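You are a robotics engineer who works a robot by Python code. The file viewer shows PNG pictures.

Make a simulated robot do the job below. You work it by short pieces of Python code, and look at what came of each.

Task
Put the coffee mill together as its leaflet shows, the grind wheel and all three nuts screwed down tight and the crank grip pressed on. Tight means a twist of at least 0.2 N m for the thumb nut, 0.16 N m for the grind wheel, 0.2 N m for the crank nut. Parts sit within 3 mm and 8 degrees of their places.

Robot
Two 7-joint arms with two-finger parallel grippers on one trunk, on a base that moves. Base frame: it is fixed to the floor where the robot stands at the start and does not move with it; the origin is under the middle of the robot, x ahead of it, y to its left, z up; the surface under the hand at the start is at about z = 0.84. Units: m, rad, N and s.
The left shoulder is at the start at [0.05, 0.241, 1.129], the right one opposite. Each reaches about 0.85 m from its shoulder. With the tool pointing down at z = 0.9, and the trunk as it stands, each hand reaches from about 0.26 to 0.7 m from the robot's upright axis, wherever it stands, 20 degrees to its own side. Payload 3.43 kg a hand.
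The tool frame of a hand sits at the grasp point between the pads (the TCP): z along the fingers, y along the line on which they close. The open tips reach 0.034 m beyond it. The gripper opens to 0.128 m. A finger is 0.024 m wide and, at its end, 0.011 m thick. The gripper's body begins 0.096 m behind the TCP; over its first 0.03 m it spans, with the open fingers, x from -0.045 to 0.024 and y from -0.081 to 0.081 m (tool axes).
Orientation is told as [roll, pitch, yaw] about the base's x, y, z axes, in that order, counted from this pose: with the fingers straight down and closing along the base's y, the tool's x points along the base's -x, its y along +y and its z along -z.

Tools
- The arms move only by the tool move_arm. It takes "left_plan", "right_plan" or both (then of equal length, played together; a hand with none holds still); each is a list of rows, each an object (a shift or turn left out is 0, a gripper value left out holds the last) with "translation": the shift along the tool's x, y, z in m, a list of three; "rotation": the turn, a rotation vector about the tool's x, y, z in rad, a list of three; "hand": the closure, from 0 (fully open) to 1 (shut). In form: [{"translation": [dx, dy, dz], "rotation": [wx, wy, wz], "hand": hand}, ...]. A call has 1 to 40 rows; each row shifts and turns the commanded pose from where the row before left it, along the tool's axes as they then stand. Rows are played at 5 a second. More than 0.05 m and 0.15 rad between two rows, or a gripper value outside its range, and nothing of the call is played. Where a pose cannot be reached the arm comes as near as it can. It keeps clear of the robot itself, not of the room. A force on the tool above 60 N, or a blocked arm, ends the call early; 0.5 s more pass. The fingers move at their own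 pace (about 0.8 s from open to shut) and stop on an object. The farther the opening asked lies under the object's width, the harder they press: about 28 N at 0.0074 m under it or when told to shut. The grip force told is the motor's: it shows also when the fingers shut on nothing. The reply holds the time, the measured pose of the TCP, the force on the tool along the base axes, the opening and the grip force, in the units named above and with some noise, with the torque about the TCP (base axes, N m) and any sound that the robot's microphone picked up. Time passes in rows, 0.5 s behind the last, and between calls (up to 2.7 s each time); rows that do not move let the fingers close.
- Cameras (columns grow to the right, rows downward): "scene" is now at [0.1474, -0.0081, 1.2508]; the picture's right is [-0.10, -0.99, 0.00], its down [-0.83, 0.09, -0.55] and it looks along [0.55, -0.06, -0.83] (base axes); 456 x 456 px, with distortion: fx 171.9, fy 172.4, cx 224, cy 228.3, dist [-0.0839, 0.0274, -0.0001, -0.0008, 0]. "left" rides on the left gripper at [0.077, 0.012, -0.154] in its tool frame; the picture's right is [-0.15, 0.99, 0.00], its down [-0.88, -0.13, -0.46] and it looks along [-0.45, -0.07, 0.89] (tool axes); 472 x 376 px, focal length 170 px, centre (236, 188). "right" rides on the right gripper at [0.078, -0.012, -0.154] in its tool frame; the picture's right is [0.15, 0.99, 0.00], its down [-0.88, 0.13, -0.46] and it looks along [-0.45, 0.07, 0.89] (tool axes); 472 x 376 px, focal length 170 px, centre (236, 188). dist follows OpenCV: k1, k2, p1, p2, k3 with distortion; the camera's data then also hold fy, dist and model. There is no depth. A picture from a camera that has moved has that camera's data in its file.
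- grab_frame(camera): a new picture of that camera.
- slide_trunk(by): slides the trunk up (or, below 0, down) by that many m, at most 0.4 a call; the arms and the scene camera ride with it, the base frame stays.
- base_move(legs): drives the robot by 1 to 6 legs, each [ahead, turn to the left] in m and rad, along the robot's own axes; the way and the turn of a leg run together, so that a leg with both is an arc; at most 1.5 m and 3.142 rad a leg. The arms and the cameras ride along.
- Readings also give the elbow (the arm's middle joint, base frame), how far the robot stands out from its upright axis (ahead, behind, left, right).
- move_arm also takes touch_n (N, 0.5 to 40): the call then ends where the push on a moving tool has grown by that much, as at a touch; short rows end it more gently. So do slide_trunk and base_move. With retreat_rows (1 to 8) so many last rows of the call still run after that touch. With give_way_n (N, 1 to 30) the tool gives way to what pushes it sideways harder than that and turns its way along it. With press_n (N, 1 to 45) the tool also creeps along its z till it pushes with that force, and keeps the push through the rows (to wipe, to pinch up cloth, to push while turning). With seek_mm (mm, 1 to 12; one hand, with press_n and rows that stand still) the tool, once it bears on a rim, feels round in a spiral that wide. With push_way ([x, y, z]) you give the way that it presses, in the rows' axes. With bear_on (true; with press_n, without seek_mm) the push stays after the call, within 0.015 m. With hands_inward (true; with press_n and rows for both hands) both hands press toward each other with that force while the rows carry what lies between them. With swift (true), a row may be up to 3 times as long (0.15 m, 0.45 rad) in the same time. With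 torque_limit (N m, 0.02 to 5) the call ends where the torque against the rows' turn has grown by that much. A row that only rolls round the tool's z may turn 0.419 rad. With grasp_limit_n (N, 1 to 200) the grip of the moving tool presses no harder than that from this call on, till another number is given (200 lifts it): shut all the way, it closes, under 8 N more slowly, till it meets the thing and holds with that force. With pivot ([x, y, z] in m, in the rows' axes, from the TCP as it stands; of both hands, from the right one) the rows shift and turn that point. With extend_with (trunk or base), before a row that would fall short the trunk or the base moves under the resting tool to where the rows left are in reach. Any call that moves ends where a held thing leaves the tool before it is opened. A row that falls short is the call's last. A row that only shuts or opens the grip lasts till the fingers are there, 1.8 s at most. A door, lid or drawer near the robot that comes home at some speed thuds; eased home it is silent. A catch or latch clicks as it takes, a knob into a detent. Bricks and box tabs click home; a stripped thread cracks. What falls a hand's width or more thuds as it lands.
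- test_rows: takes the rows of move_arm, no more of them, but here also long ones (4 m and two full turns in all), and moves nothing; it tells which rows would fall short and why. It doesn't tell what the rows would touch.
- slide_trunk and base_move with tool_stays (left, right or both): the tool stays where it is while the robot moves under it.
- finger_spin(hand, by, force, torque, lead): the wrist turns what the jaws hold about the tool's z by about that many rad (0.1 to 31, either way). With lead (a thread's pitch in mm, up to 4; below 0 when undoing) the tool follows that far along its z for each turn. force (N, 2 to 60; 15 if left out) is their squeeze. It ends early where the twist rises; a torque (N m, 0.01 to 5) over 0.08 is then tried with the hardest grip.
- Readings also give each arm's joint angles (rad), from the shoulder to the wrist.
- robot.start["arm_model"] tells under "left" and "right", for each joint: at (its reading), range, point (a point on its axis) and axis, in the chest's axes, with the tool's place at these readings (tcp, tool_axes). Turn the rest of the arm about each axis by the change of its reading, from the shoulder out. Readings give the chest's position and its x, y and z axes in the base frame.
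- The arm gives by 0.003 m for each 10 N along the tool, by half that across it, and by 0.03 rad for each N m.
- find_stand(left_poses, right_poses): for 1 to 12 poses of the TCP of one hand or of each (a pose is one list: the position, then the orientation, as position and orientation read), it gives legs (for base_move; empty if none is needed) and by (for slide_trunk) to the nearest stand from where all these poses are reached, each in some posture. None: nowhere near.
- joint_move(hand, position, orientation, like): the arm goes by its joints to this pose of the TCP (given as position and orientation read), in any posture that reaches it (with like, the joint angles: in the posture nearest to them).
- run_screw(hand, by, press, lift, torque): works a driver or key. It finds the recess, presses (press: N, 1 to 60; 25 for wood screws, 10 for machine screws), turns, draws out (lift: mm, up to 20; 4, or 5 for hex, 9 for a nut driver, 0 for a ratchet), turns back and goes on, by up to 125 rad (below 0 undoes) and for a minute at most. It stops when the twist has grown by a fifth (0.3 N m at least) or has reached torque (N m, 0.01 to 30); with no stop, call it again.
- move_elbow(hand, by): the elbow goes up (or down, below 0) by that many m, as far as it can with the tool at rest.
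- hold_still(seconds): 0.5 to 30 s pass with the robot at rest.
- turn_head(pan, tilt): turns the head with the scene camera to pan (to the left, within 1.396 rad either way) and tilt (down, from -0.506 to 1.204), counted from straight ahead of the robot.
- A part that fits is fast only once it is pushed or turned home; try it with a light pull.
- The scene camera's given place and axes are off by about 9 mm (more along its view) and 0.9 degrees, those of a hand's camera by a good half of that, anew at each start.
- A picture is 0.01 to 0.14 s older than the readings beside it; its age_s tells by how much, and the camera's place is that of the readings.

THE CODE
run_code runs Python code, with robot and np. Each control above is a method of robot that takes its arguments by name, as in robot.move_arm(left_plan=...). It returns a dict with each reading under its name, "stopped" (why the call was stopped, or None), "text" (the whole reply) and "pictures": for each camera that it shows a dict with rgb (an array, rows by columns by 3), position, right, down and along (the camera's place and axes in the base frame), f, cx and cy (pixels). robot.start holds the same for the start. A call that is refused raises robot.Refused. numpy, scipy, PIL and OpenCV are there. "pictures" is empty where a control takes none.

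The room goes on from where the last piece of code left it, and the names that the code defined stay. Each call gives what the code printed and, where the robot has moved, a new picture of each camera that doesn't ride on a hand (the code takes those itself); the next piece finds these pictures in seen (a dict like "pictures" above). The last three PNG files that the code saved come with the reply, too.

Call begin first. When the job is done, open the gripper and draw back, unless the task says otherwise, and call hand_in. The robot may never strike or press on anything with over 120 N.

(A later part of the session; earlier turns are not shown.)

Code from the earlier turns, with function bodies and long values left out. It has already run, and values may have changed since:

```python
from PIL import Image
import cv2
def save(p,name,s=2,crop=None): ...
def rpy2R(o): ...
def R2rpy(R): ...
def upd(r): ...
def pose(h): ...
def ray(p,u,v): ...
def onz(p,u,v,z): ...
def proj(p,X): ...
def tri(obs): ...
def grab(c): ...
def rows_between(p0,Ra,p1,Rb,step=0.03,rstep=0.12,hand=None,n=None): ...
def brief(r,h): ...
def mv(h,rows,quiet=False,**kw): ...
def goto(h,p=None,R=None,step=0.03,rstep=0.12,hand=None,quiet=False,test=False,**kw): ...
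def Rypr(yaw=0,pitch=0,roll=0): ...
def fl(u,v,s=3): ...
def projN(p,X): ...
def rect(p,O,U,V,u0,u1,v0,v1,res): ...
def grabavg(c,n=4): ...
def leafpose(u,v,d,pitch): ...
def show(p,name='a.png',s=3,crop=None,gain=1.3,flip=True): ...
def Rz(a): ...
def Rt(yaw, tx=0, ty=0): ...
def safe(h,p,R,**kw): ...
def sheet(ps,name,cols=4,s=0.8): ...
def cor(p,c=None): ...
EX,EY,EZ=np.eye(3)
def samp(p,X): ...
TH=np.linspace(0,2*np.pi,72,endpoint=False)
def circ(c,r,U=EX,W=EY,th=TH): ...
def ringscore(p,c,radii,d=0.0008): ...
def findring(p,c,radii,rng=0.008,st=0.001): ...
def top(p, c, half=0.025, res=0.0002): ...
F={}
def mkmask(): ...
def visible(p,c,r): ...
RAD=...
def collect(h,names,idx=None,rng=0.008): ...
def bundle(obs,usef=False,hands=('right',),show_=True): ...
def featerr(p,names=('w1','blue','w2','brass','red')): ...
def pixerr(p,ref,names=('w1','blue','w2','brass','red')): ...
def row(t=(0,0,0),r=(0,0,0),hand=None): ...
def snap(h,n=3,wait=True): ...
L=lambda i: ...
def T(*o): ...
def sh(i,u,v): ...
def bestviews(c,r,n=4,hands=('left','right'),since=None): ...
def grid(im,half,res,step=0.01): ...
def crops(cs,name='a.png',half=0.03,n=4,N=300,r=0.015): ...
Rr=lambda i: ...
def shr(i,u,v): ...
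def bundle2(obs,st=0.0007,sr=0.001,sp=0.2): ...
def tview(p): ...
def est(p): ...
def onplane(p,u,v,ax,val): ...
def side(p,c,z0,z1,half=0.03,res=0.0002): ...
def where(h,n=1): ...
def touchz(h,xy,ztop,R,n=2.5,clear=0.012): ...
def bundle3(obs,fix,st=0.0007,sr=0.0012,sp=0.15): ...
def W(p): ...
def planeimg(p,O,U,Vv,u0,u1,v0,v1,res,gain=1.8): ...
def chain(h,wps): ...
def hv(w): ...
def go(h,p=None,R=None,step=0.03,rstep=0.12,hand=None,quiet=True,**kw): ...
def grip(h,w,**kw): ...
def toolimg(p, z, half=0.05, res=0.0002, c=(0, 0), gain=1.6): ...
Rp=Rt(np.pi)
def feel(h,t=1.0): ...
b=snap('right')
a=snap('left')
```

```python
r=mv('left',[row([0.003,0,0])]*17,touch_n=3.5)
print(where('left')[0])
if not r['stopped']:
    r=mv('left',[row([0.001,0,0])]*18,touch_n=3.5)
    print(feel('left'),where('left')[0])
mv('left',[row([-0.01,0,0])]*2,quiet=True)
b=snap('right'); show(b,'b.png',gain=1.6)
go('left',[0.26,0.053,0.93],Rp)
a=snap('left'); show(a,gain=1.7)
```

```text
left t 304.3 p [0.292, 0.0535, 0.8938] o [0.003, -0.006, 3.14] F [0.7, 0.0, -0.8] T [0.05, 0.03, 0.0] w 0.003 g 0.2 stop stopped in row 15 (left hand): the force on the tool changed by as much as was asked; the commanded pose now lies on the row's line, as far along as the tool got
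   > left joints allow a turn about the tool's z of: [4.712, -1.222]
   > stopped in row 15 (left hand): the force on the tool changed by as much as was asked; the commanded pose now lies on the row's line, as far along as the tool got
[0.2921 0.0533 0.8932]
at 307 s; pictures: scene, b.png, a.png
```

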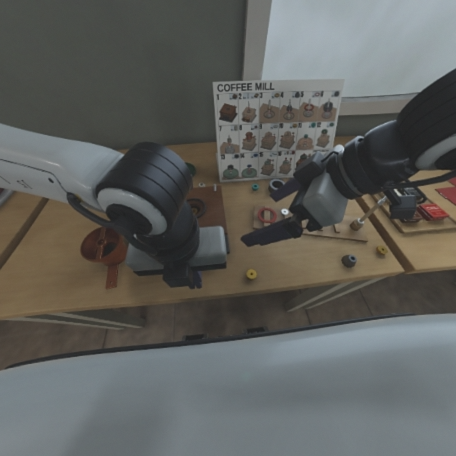

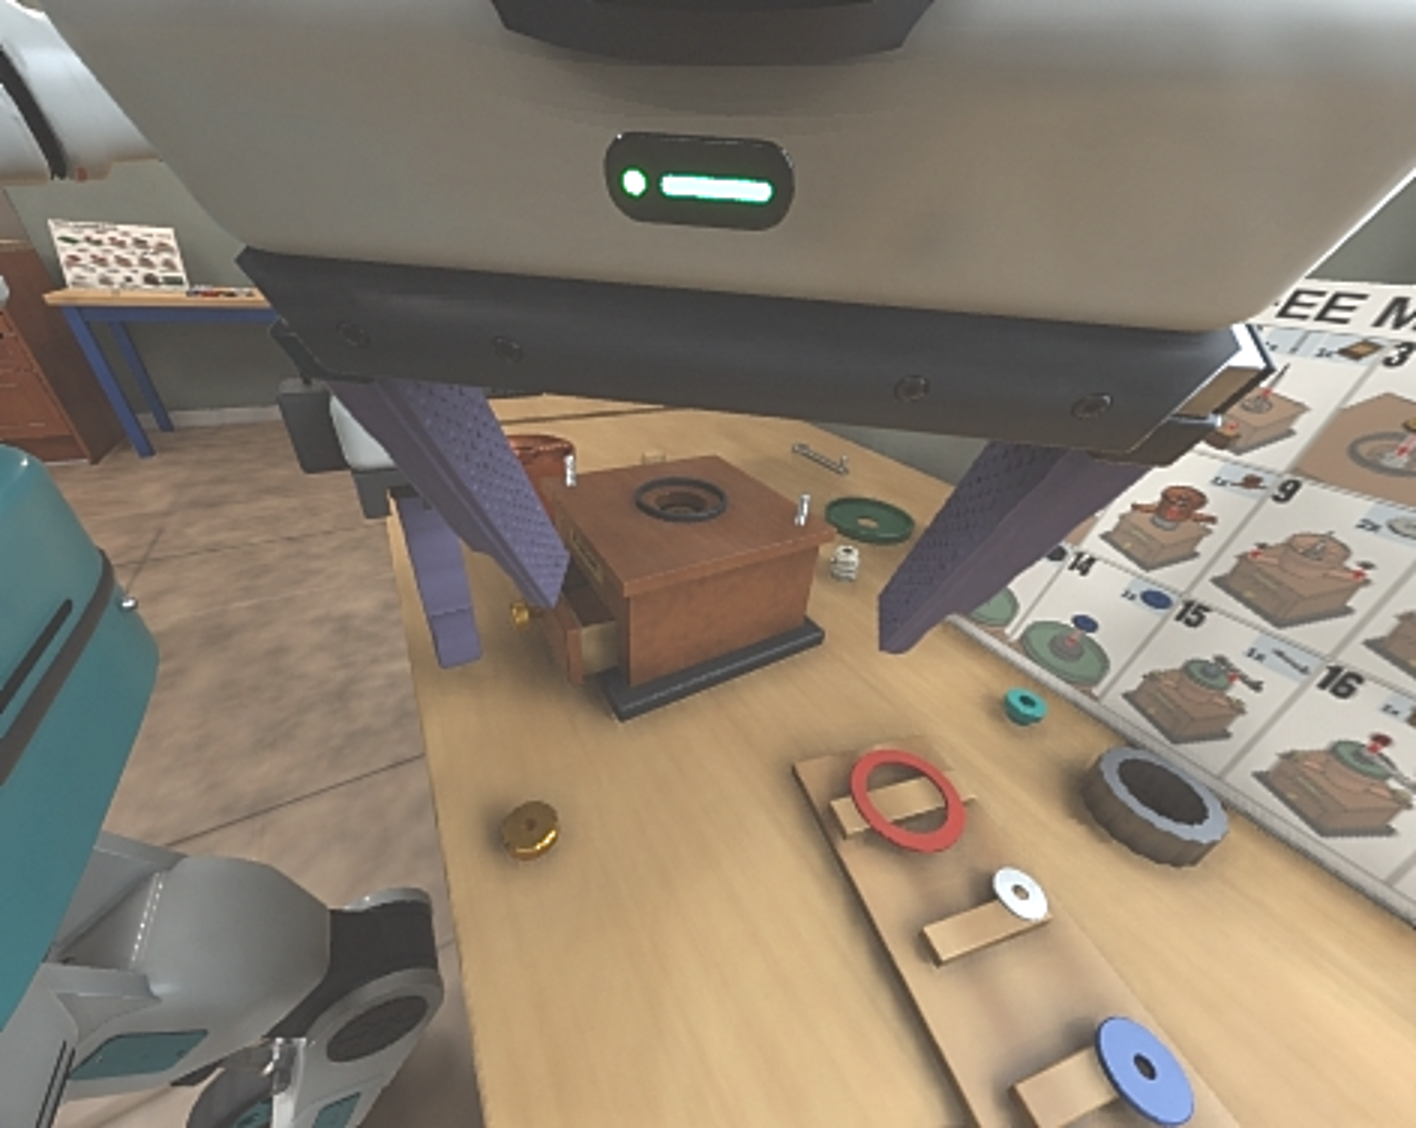

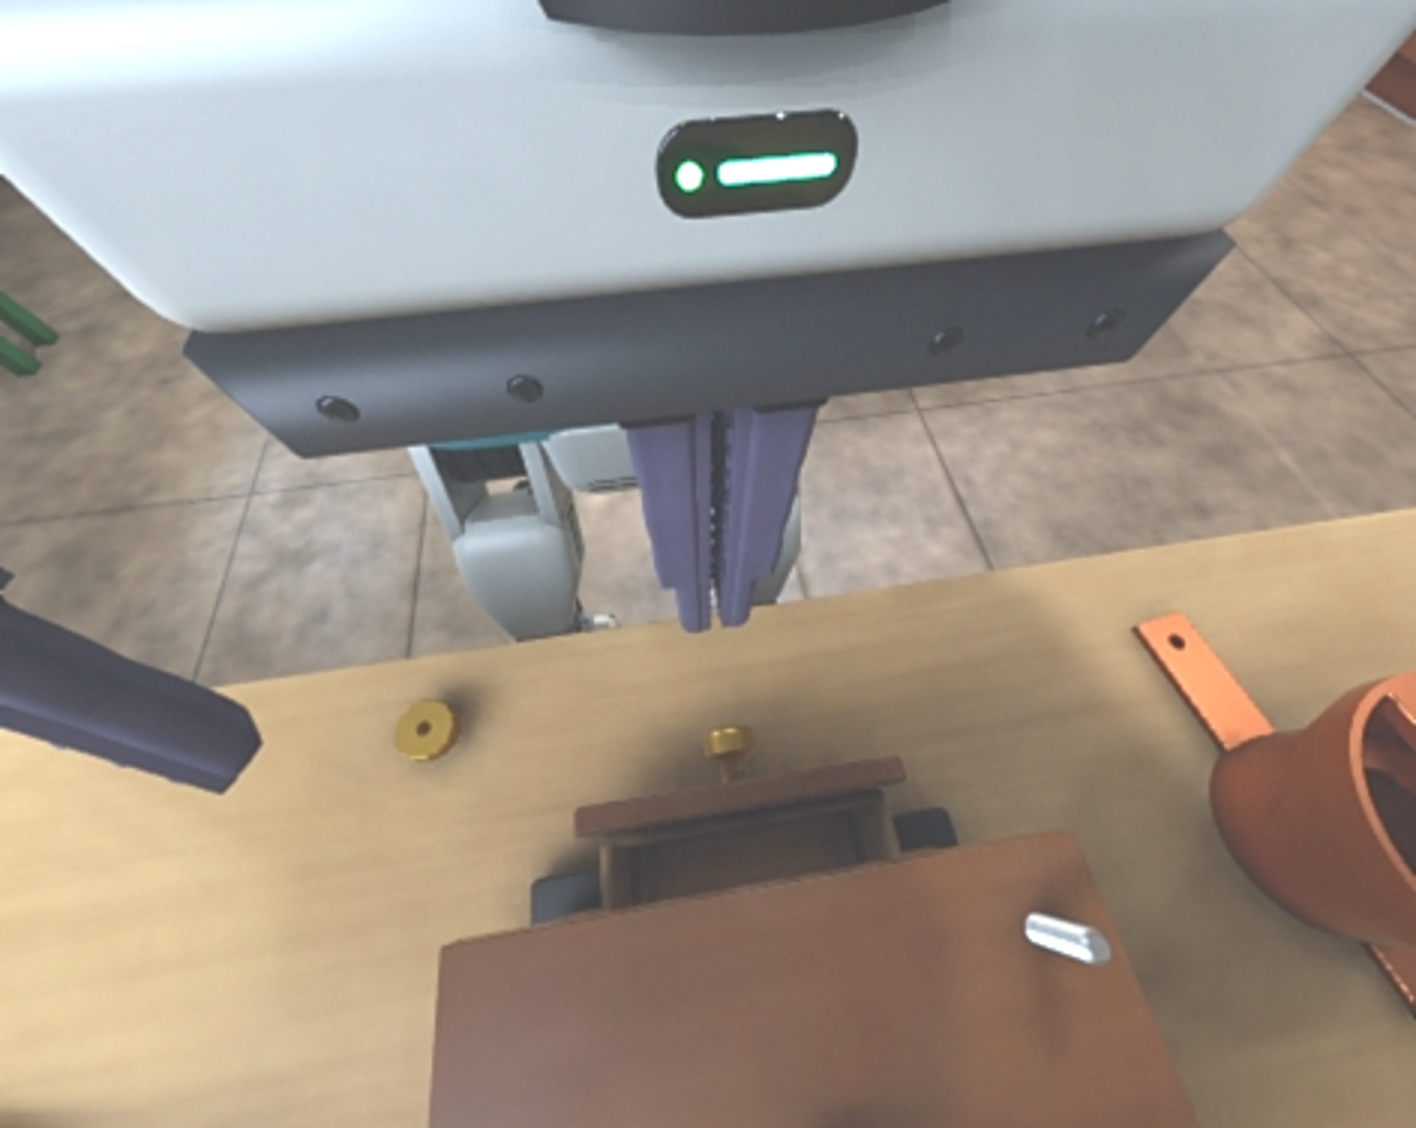

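```python
go('left',[0.285,0.053,0.893],Rp,step=0.01)
for k in range(8):
    r=mv('left',[row([0.001,0,0])]*2+[row()]*3,quiet=True)
    f=np.array(r['left_contact_force']); print(k,where('left')[0],f,r['left_torque'],[l for l in r['text'].split('\n') if 'sound' in l or 'heard' in l])
    if np.linalg.norm(f)>6: break
a=snap('left'); show(a,gain=1.7)
b=snap('right'); show(b,'b.png',gain=1.6)
```

```text
0 [0.2876 0.0532 0.8938] [ 0.4 -0.1 -0.2] [0.02, 0.0, 0.03] []
1 [0.2891 0.053  0.8942] [-0.5 -0.3  0.1] [-0.04, 0.0, -0.02] []
2 [0.2913 0.053  0.8942] [-0.7  0.7  0.6] [0.0, 0.01, -0.03] []
3 [0.2934 0.0523 0.8931] [-0.2 -0.2 -0.5] [-0.03, -0.02, 0.0] []
4 [0.295  0.053  0.8945] [-0.9 -0.1  1.5] [0.0, 0.03, 0.01] []
5 [0.2964 0.0519 0.8944] [-0.1  0.2  1.1] [0.05, 0.04, -0.03] []
6 [0.2995 0.0528 0.8938] [-0.8  0.5 -0.4] [-0.01, -0.02, 0.04] []
7 [0.302  0.0518 0.8932] [-0.9 -0.1 -0.4] [0.01, 0.03, 0.01] []
at 318 s; pictures: scene, a.png, b.png
```

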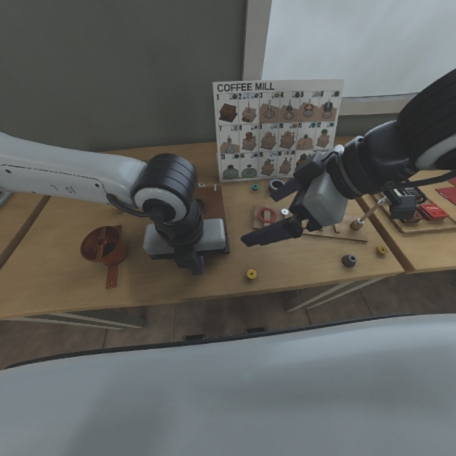

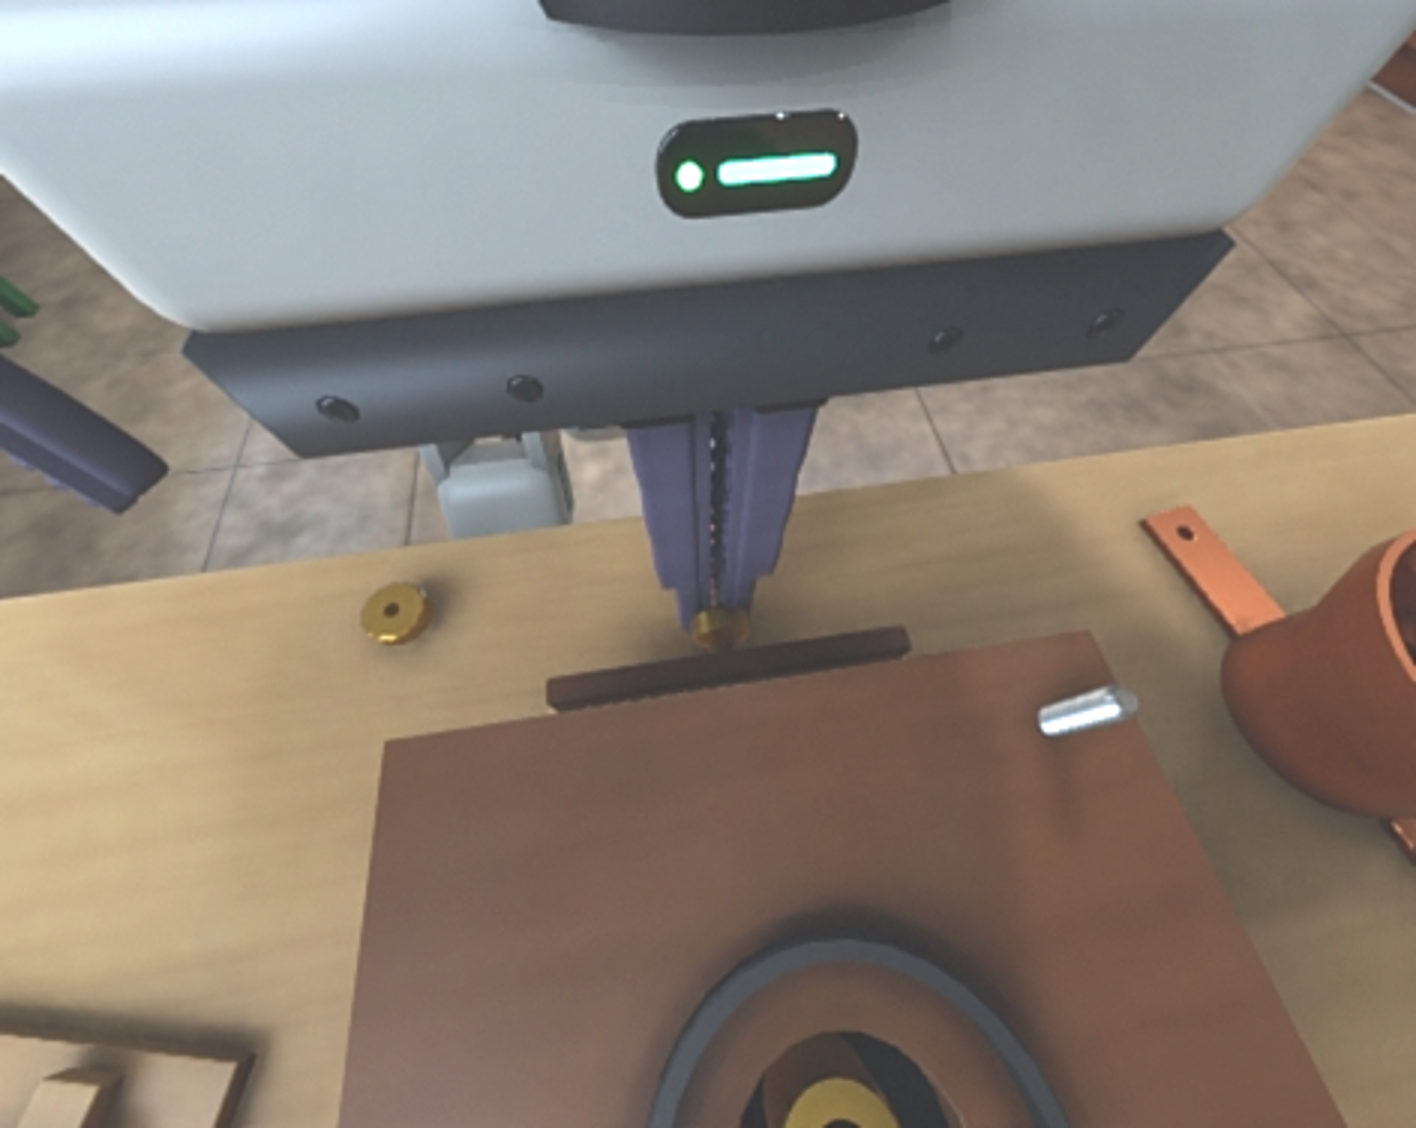

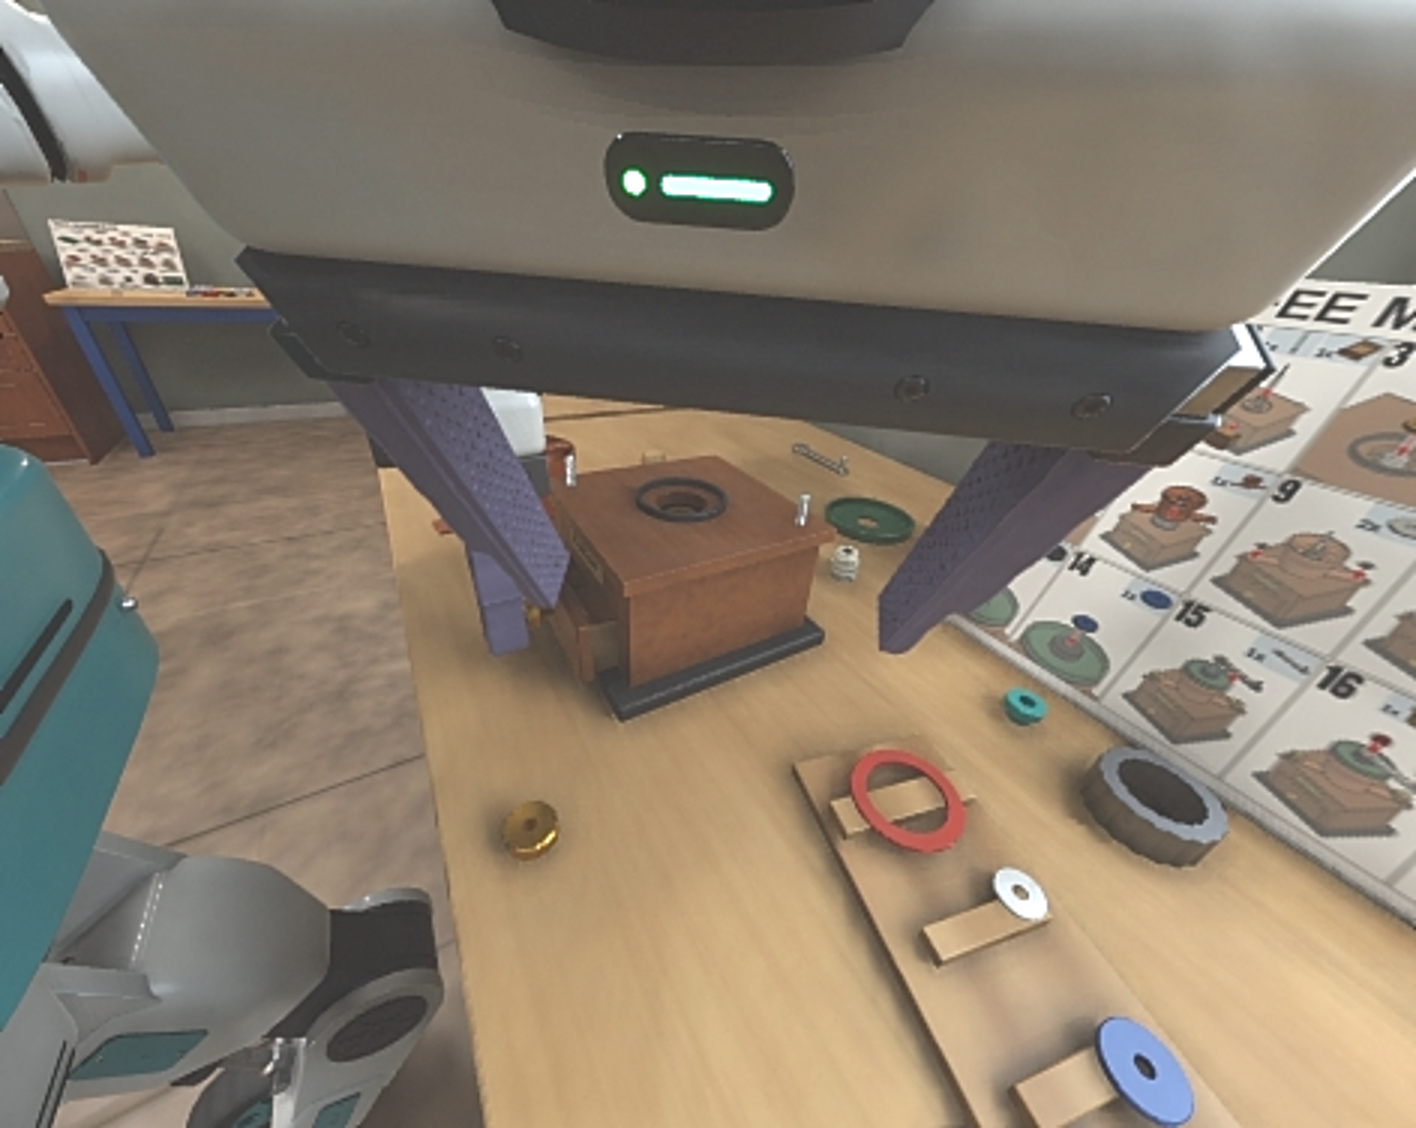

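```python
def extra(r):
    known=('clock','left_','right_','trunk travel','robot x','stands out','chest ','head pan','left joints allow','right joints allow')
    return [l for l in r['text'].split('\n') if l.strip() and not l.startswith(known)]
for k in range(16):
    d=0.002 if k<5 else 0.001
    r=mv('left',[row([d,0,0])]+[row()]*4,quiet=True)
    f=np.array(r['left_contact_force']); print(k,where('left')[0],f,r['left_torque'],extra(r))
    if f[0]<-2.5: break
mv('left',[row([-0.01,0,0])]*2,quiet=True)
go('left',[0.26,0.053,0.93],Rp)
a=snap('left'); show(a,gain=1.7)
b=snap('right'); show(b,'b.png',6,(200,120,330,240),gain=1.6)
```

```text
0 [0.3032 0.0521 0.8945] [-1.   0.3  0.2] [0.01, 0.03, -0.02] []
1 [0.3058 0.0542 0.8947] [-1.6 -0.3  0.4] [0.02, 0.04, 0.01] []
2 [0.3078 0.0521 0.8934] [-0.1 -0.4 -0.6] [-0.02, -0.03, 0.04] []
3 [0.3106 0.0528 0.8941] [-0.9  0.3  0.6] [0.04, 0.05, 0.0] []
4 [0.3105 0.0522 0.8937] [-0.3  0.   0.9] [0.04, 0.03, 0.04] []
5 [0.3119 0.0523 0.8945] [-1.2  0.1  0.3] [0.0, 0.02, 0.01] []
6 [0.3139 0.0527 0.8936] [-1.1  0.3  0.7] [0.02, 0.02, 0.01] []
7 [0.3146 0.0524 0.8936] [ 0.1  0.3 -0.3] [0.03, 0.02, 0.04] []
8 [0.3158 0.0516 0.8943] [-1.8 -0.1  0.2] [0.04, 0.03, -0.03] []
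9 [0.3168 0.0524 0.8941] [-0.3  0.9  1.3] [-0.01, 0.02, 0.0] []
10 [0.3177 0.0531 0.8942] [-1.5 -0.3 -0.3] [0.01, 0.01, 0.02] []
11 [0.3186 0.0521 0.8926] [ 0.  -0.3  0.3] [-0.01, -0.01, 0.0] []
12 [0.3187 0.0523 0.8927] [-3.  -0.9  0. ] [-0.04, 0.06, -0.01] []
at 335 s; pictures: scene, a.png, b.png
```

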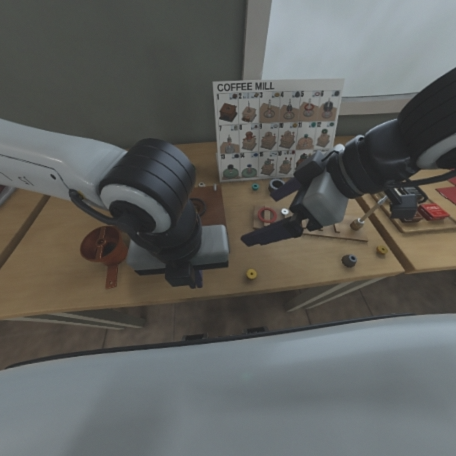

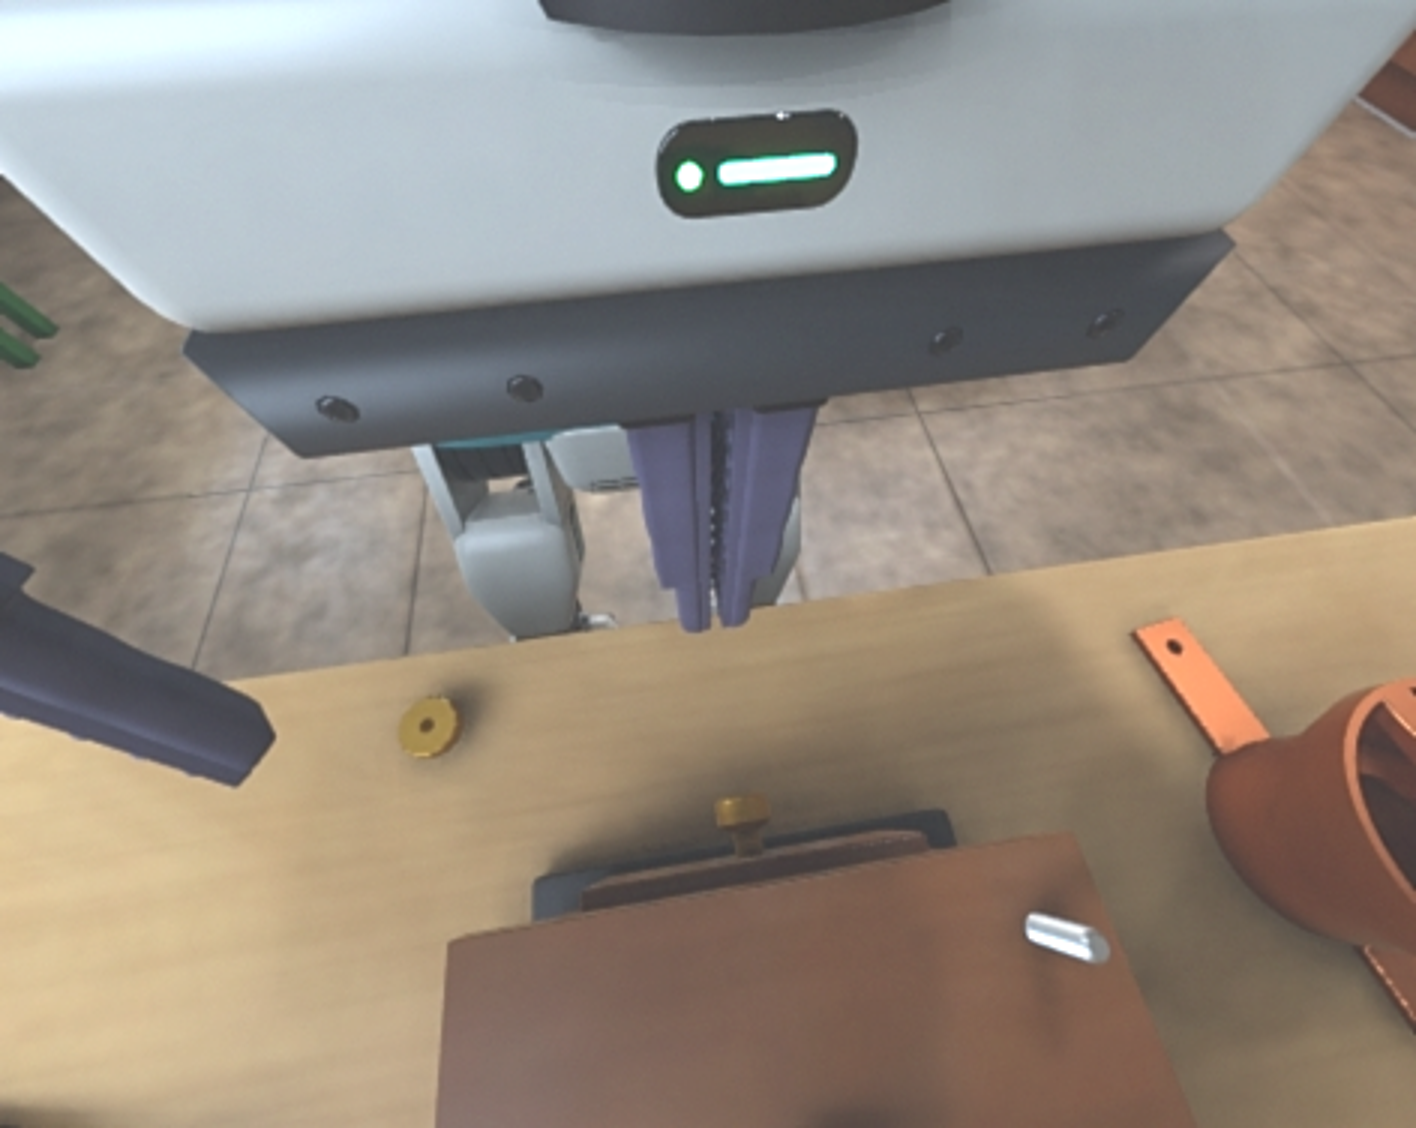

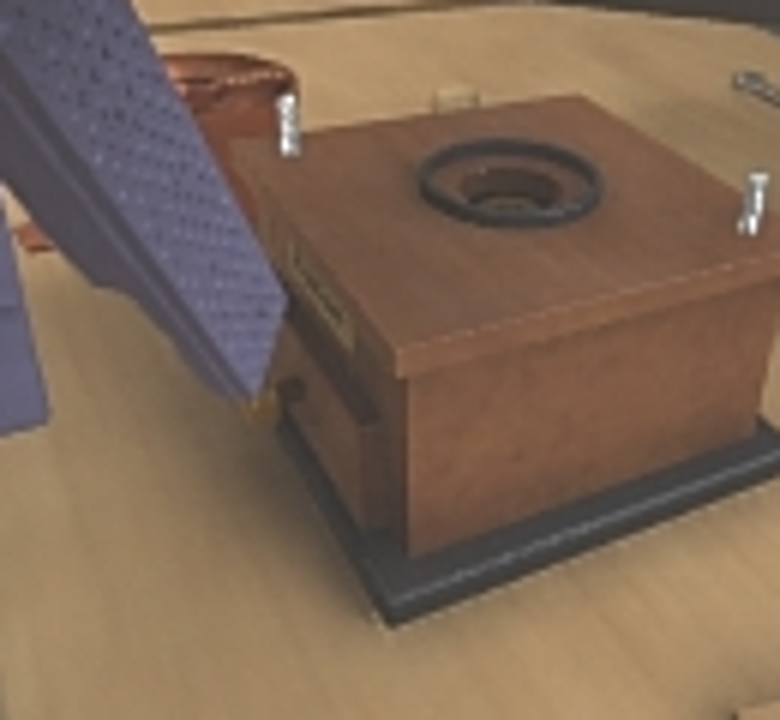

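```python
go('left',[0.27,0.10,1.03],Rp,hand=0)
go('left',[0.40,0.25,1.06],Rt(3.9))
LVIEW=([0.43,0.20,1.04],Rt(4.55,0,-0.55))
safe('left',*LVIEW,quiet=False)
go('right',[0.38,-0.22,1.06],Rt(0.2))
SH=np.array([0.3893,-0.4183,0.880])
go('right',[SH[0],SH[1],1.05],Rt(-0.2),hand=hv(0.05))
go('right',[SH[0],SH[1],0.96],Rt(-0.2),step=0.01,touch_n=4,quiet=False)
def ringscoreT(p,c,radii,U=EX,Wv=EY,th=TH,d=0.0008):
    s=0
    for r in radii:
        X=np.stack([circ(c,r-d,U,Wv,th),circ(c,r+d,U,Wv,th)]); I=samp(p,X)
        s+=np.sqrt(np.linalg.norm(I[0]-I[1],axis=1)+1).mean()*np.sqrt(r)
    return s
def intool(p,Xw):
    """a point found in the world view W(p), told in the tool frame (free of reading noise)"""
    w=W(p); t=tview(p)
    Mw=np.array([w['right'],w['down'],w['along']]).T; Mt=np.array([t['right'],t['down'],t['along']]).T
    return t['position']+Mt@Mw.T@(np.asarray(Xw)-w['position'])
def tcp_of(p):
    t,R=est(p); return (t+p['tcp'])/2,R
def drawc(im,cpx,r,res,col=(0,255,0)):
    cv2.circle(im,(int(cpx[0]*16),int(cpx[1]*16)),int(r/res*16),col,1,cv2.LINE_AA,4)
def locate(p,c,radii,rng=0.004,name=None,half=0.025,quiet=False):
    w=W(p); X,sc=findring(w,np.array(c,float),radii,rng=rng); Xt=intool(p,X)
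    if not quiet: print('world',X,'tool(mm)',np.round(Xt*1000,2),'score %.2f'%sc)
    if name:
        res=half/300; im=np.clip(top(w,X,half,res)*1.5,0,255).astype(np.uint8).copy()
        for r in radii: drawc(im,(300,300),r,res)
        Image.fromarray(im).save(name)
    return X,Xt
a=snap('right'); show(a)
locate(a,SH,[0.009],name='b.png')
l=snap('left'); show(l,'c.png')
```

```text
left t 340.3 p [0.431, 0.1993, 1.0382] o [0.001, -0.551, -1.739] F [-0.2, -0.1, -0.8] T [0.02, -0.02, 0.03] w 0.1279 g 0.2 stop None
   > left joints allow a turn about the tool's z of: [5.236, -0.873]
right t 348.2 p [0.3892, -0.4185, 0.9607] o [-0.002, -0.004, -0.197] F [0.1, 0.3, 0.1] T [-0.01, -0.01, 0.02] w 0.0499 g 0.0 stop None
   > right joints allow a turn about the tool's z of: [5.411, -0.524]
world [ 0.3888 -0.4205  0.88  ] tool(mm) [ 0.   -1.66 80.75] score 0.88
at 349 s; pictures: scene, a.png, b.png, c.png
```

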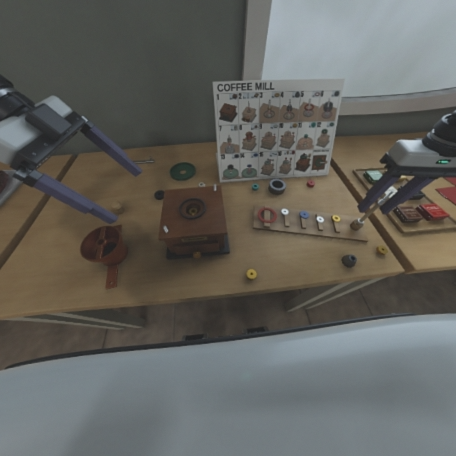

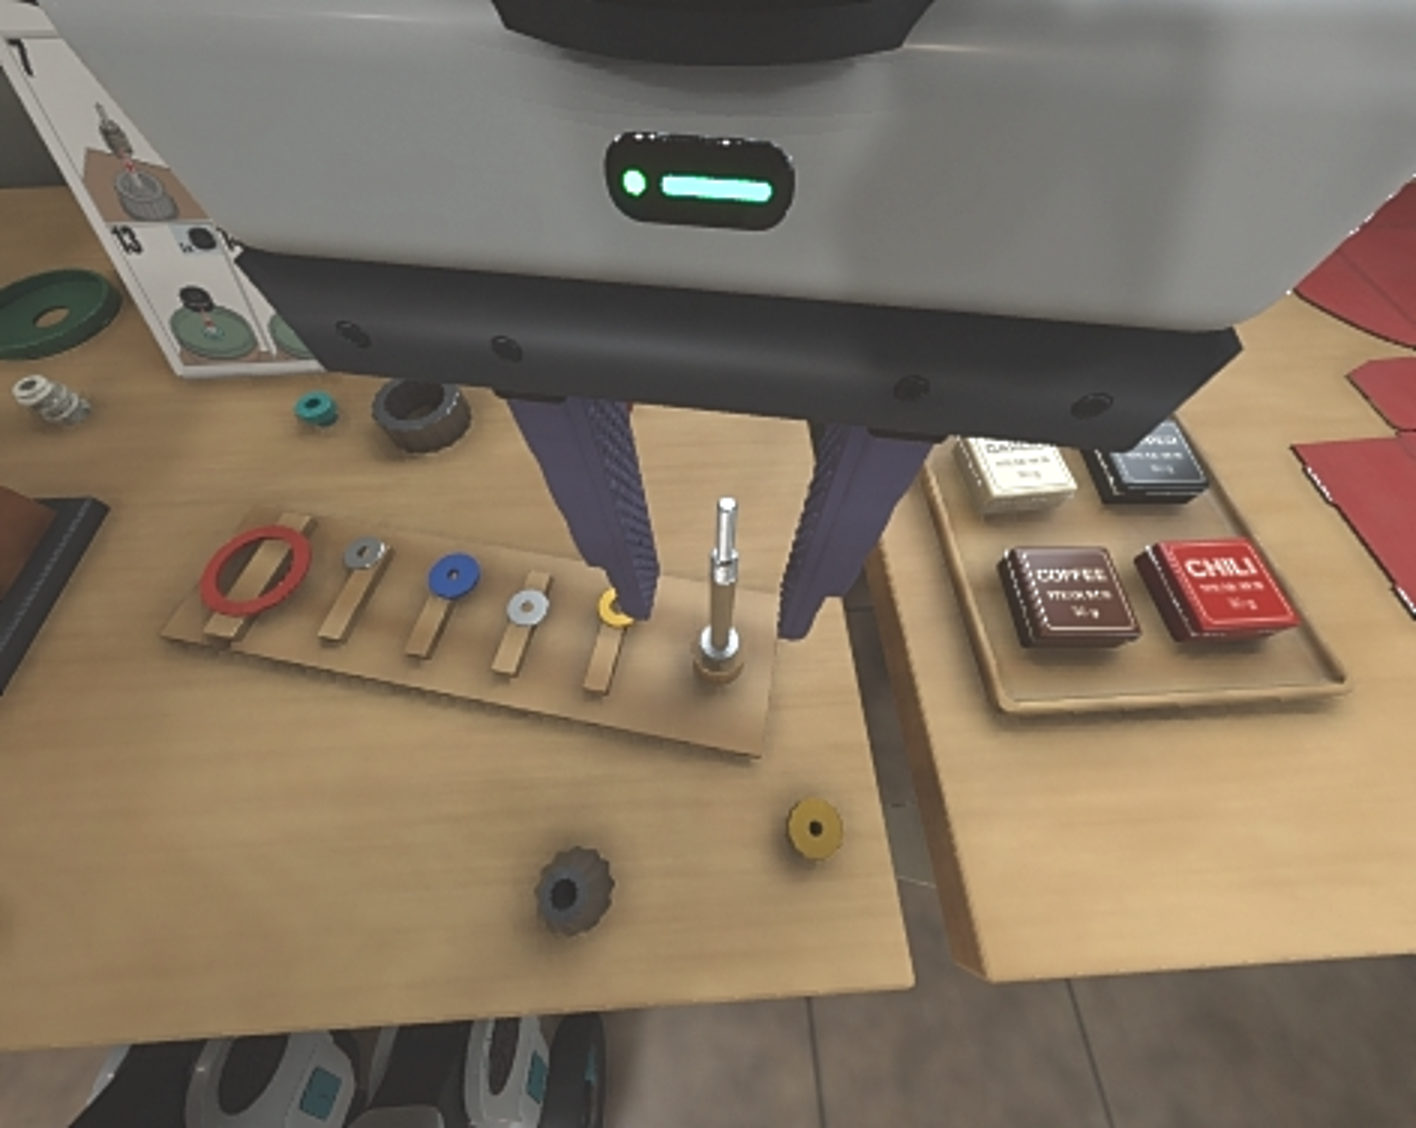

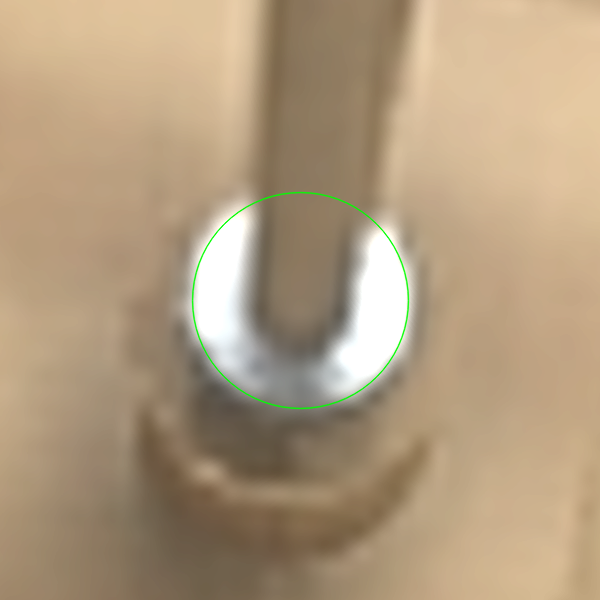

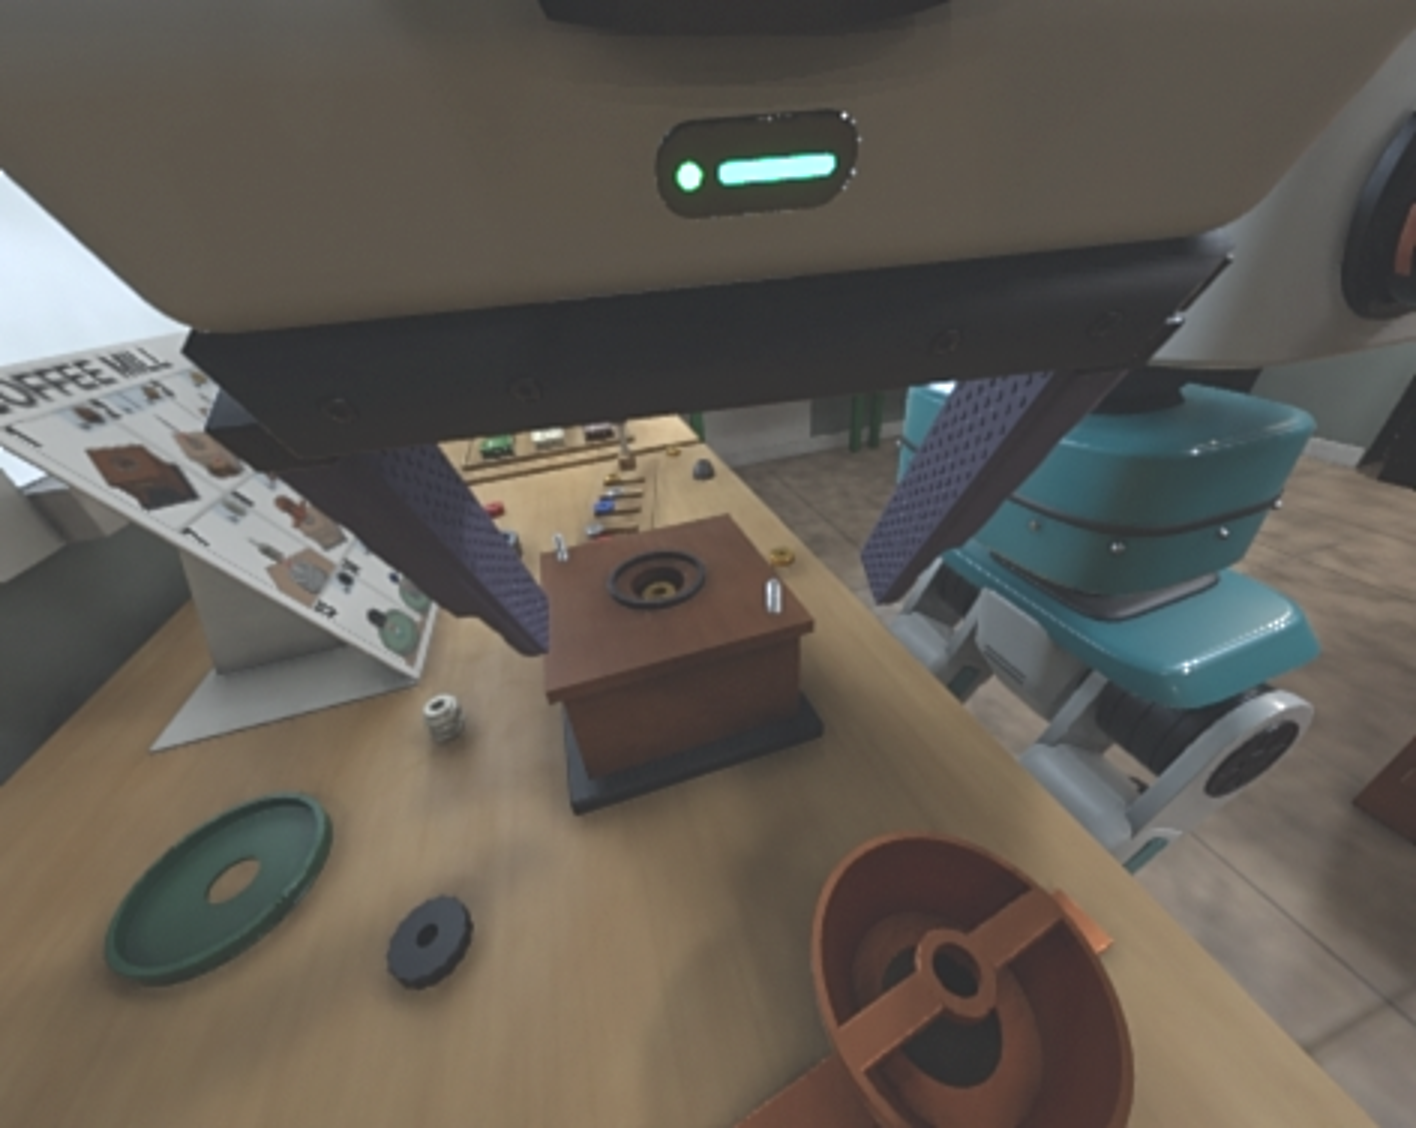

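```python
mv('right',[row([0,-0.0008,0.007])]*2,quiet=True)
a=snap('right'); X,Xt=locate(a,SH,[0.009])
if abs(Xt[1])>0.0005:
    mv('right',[row([0,Xt[1],0.001])],quiet=True); a=snap('right'); X,Xt=locate(a,SH,[0.009])
grip('right',0.018,quiet=True)
r=grip('right',0.0,grasp_limit_n=28)
a=snap('right'); X,Xt=locate(a,SH,[0.009]); ZG=tcp_of(a)[0][2]; print('tcp z',ZG,feel('right'))
r=mv('right',[row([0,0,-0.003])]*14,touch_n=8)
b=snap('right'); show(b,'a.png',8,(200,110,270,230),gain=1.4)
print(feel('right'))
```

```text
world [ 0.3887 -0.42    0.88  ] tool(mm) [ 0.16 -0.58 65.87] score 0.94
world [ 0.3879 -0.4203  0.88  ] tool(mm) [ 0.32  0.51 65.04] score 0.94
right t 353.0 p [0.3866, -0.4208, 0.9449] o [-0.002, -0.004, -0.197] F [-0.8, -0.6, 0.0] T [0.04, -0.02, 0.0] w 0.0094 g 27.6 stop None
   > right joints allow a turn about the tool's z of: [5.411, -0.524]
world [ 0.3879 -0.4204  0.88  ] tool(mm) [ 0.24  0.39 65.09] score 0.61
tcp z 0.9450927080887892 (array([-0.6,  0.4, -0.6]), array([0.  , 0.02, 0.  ]))
right t 357.7 p [0.3901, -0.422, 0.9868] o [-0.002, -0.004, -0.197] F [0.6, -0.1, -0.3] T [0.03, 0.05, 0.02] w 0.0094 g 27.9 stop None
   > right joints allow a turn about the tool's z of: [5.411, -0.524]
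(array([-0.9, -0.4, -0.3]), array([ 0.  , -0.01, -0.01]))
at 359 s; pictures: scene, a.png
```

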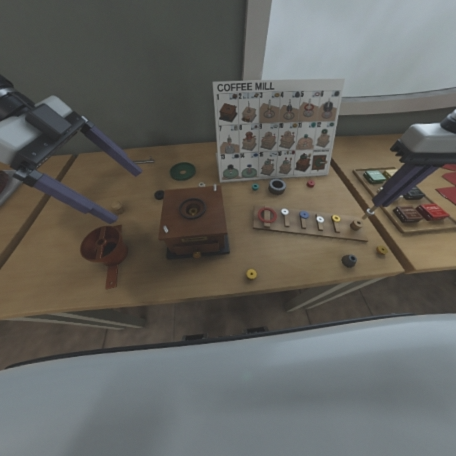

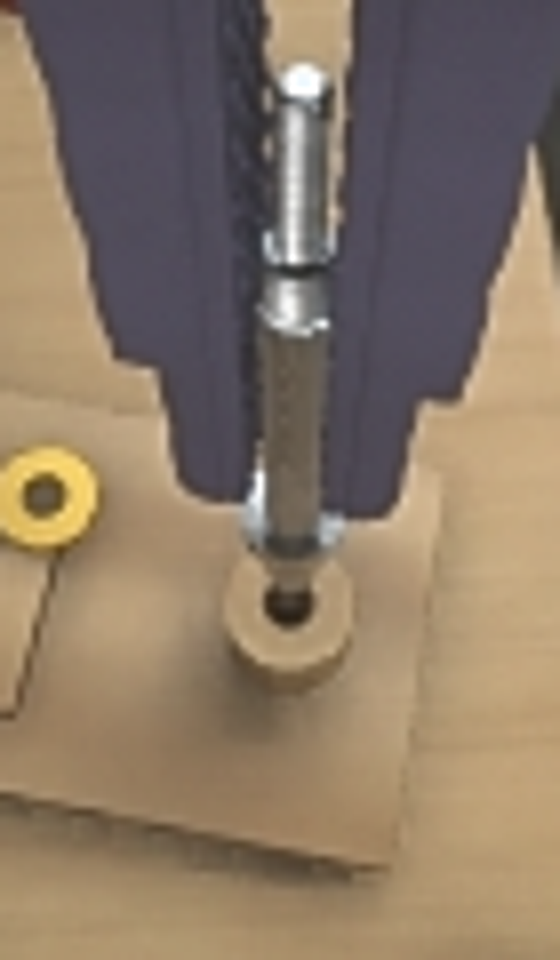

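```python
go('right',[0.39,-0.42,1.06],Rt(-0.2))
go('right',[0.41,-0.15,1.09],Rt(0))
BX=F['bush'].copy()
go('right',[BX[0],BX[1],1.09],Rt(0))
go('right',[BX[0],BX[1],1.06],Rt(0),step=0.01,quiet=False)
a=snap('right'); X,Xt=locate(a,BX,RAD['bush'],name='b.png')
show(a,'a.png',8,(195,100,275,230),gain=1.4)
l=snap('left'); Image.fromarray(side(W(l),tcp_of(a)[0],0.92,1.04,0.04,0.00012)).save('c.png'); print(tcp_of(a))
```

```text
right t 365.7 p [0.4313, 0.0513, 1.0587] o [-0.002, 0.003, -0.001] F [0.4, 0.7, -2.1] T [0.01, 0.0, -0.01] w 0.0094 g 27.5 stop None
   > right joints allow a turn about the tool's z of: [5.236, -1.222]
world [0.4313 0.0533 0.9326] tool(mm) [ -0.25   0.95 125.93] score 1.23
(array([0.4312, 0.0527, 1.0586]), array([[-1.    ,  0.0003, -0.0015],
       [ 0.0003,  1.    , -0.0029],
       [ 0.0015, -0.0029, -1.    ]]))
at 367 s; pictures: scene, b.png, a.png, c.png
```

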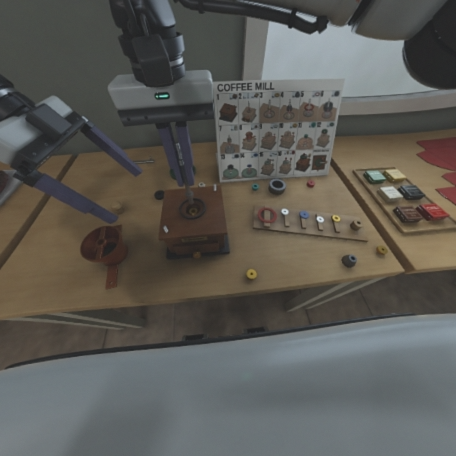

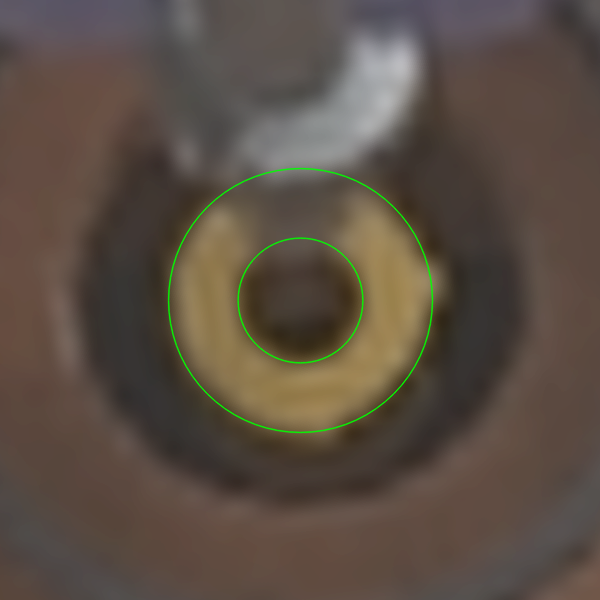

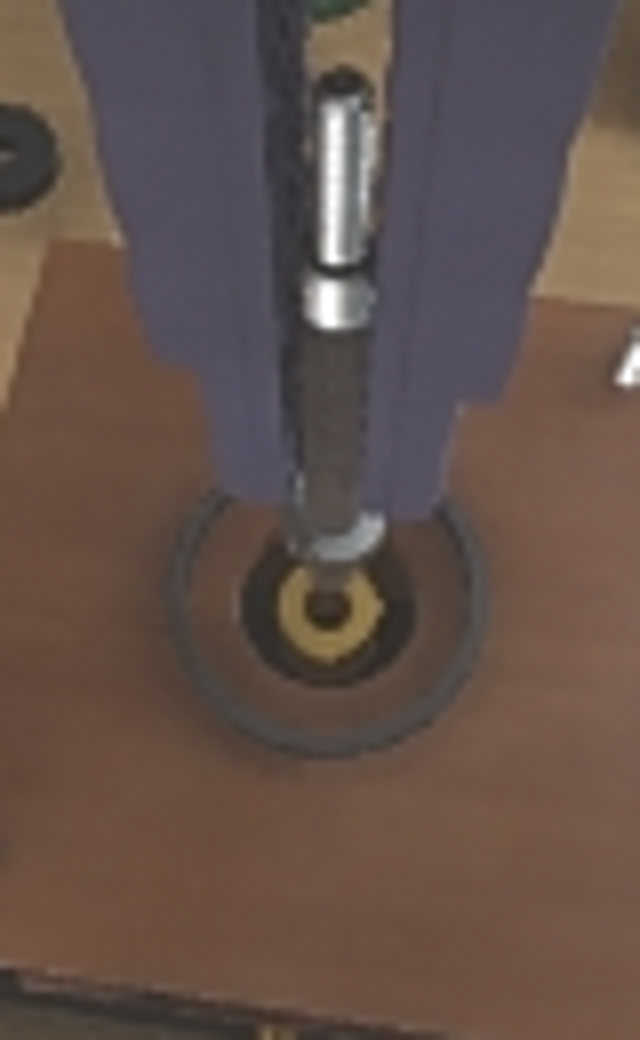

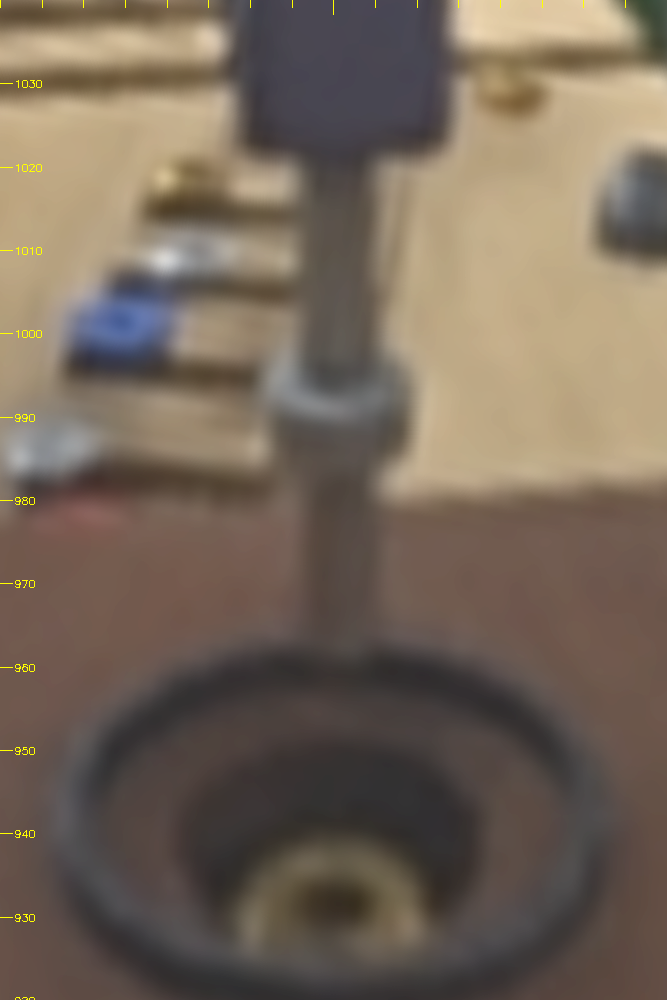

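```python
mv('right',[row([0,0.0002,0.0055])]*4,quiet=True)
a=snap('right'); X,Xt=locate(a,BX,RAD['bush'])
t=tview(a)
im=planeimg(t,[0,0,0],-EY,-EZ,-0.02,0.02,-0.12,0.07,0.0002,1.8)
l=snap('left'); im2=side(W(l),tcp_of(a)[0],0.915,1.01,0.03,0.0001); print(tcp_of(a))
Image.fromarray(np.hstack([im[:950],im2[:950]])).save('a.png')
```

```text
world [0.4306 0.0524 0.9326] tool(mm) [  0.3   -0.44 104.55] score 0.99
(array([0.4311, 0.0533, 1.0372]), array([[-1.    ,  0.0003, -0.0024],
       [ 0.0003,  1.    , -0.0041],
       [ 0.0024, -0.0041, -1.    ]]))
at 369 s; pictures: scene, a.png
```

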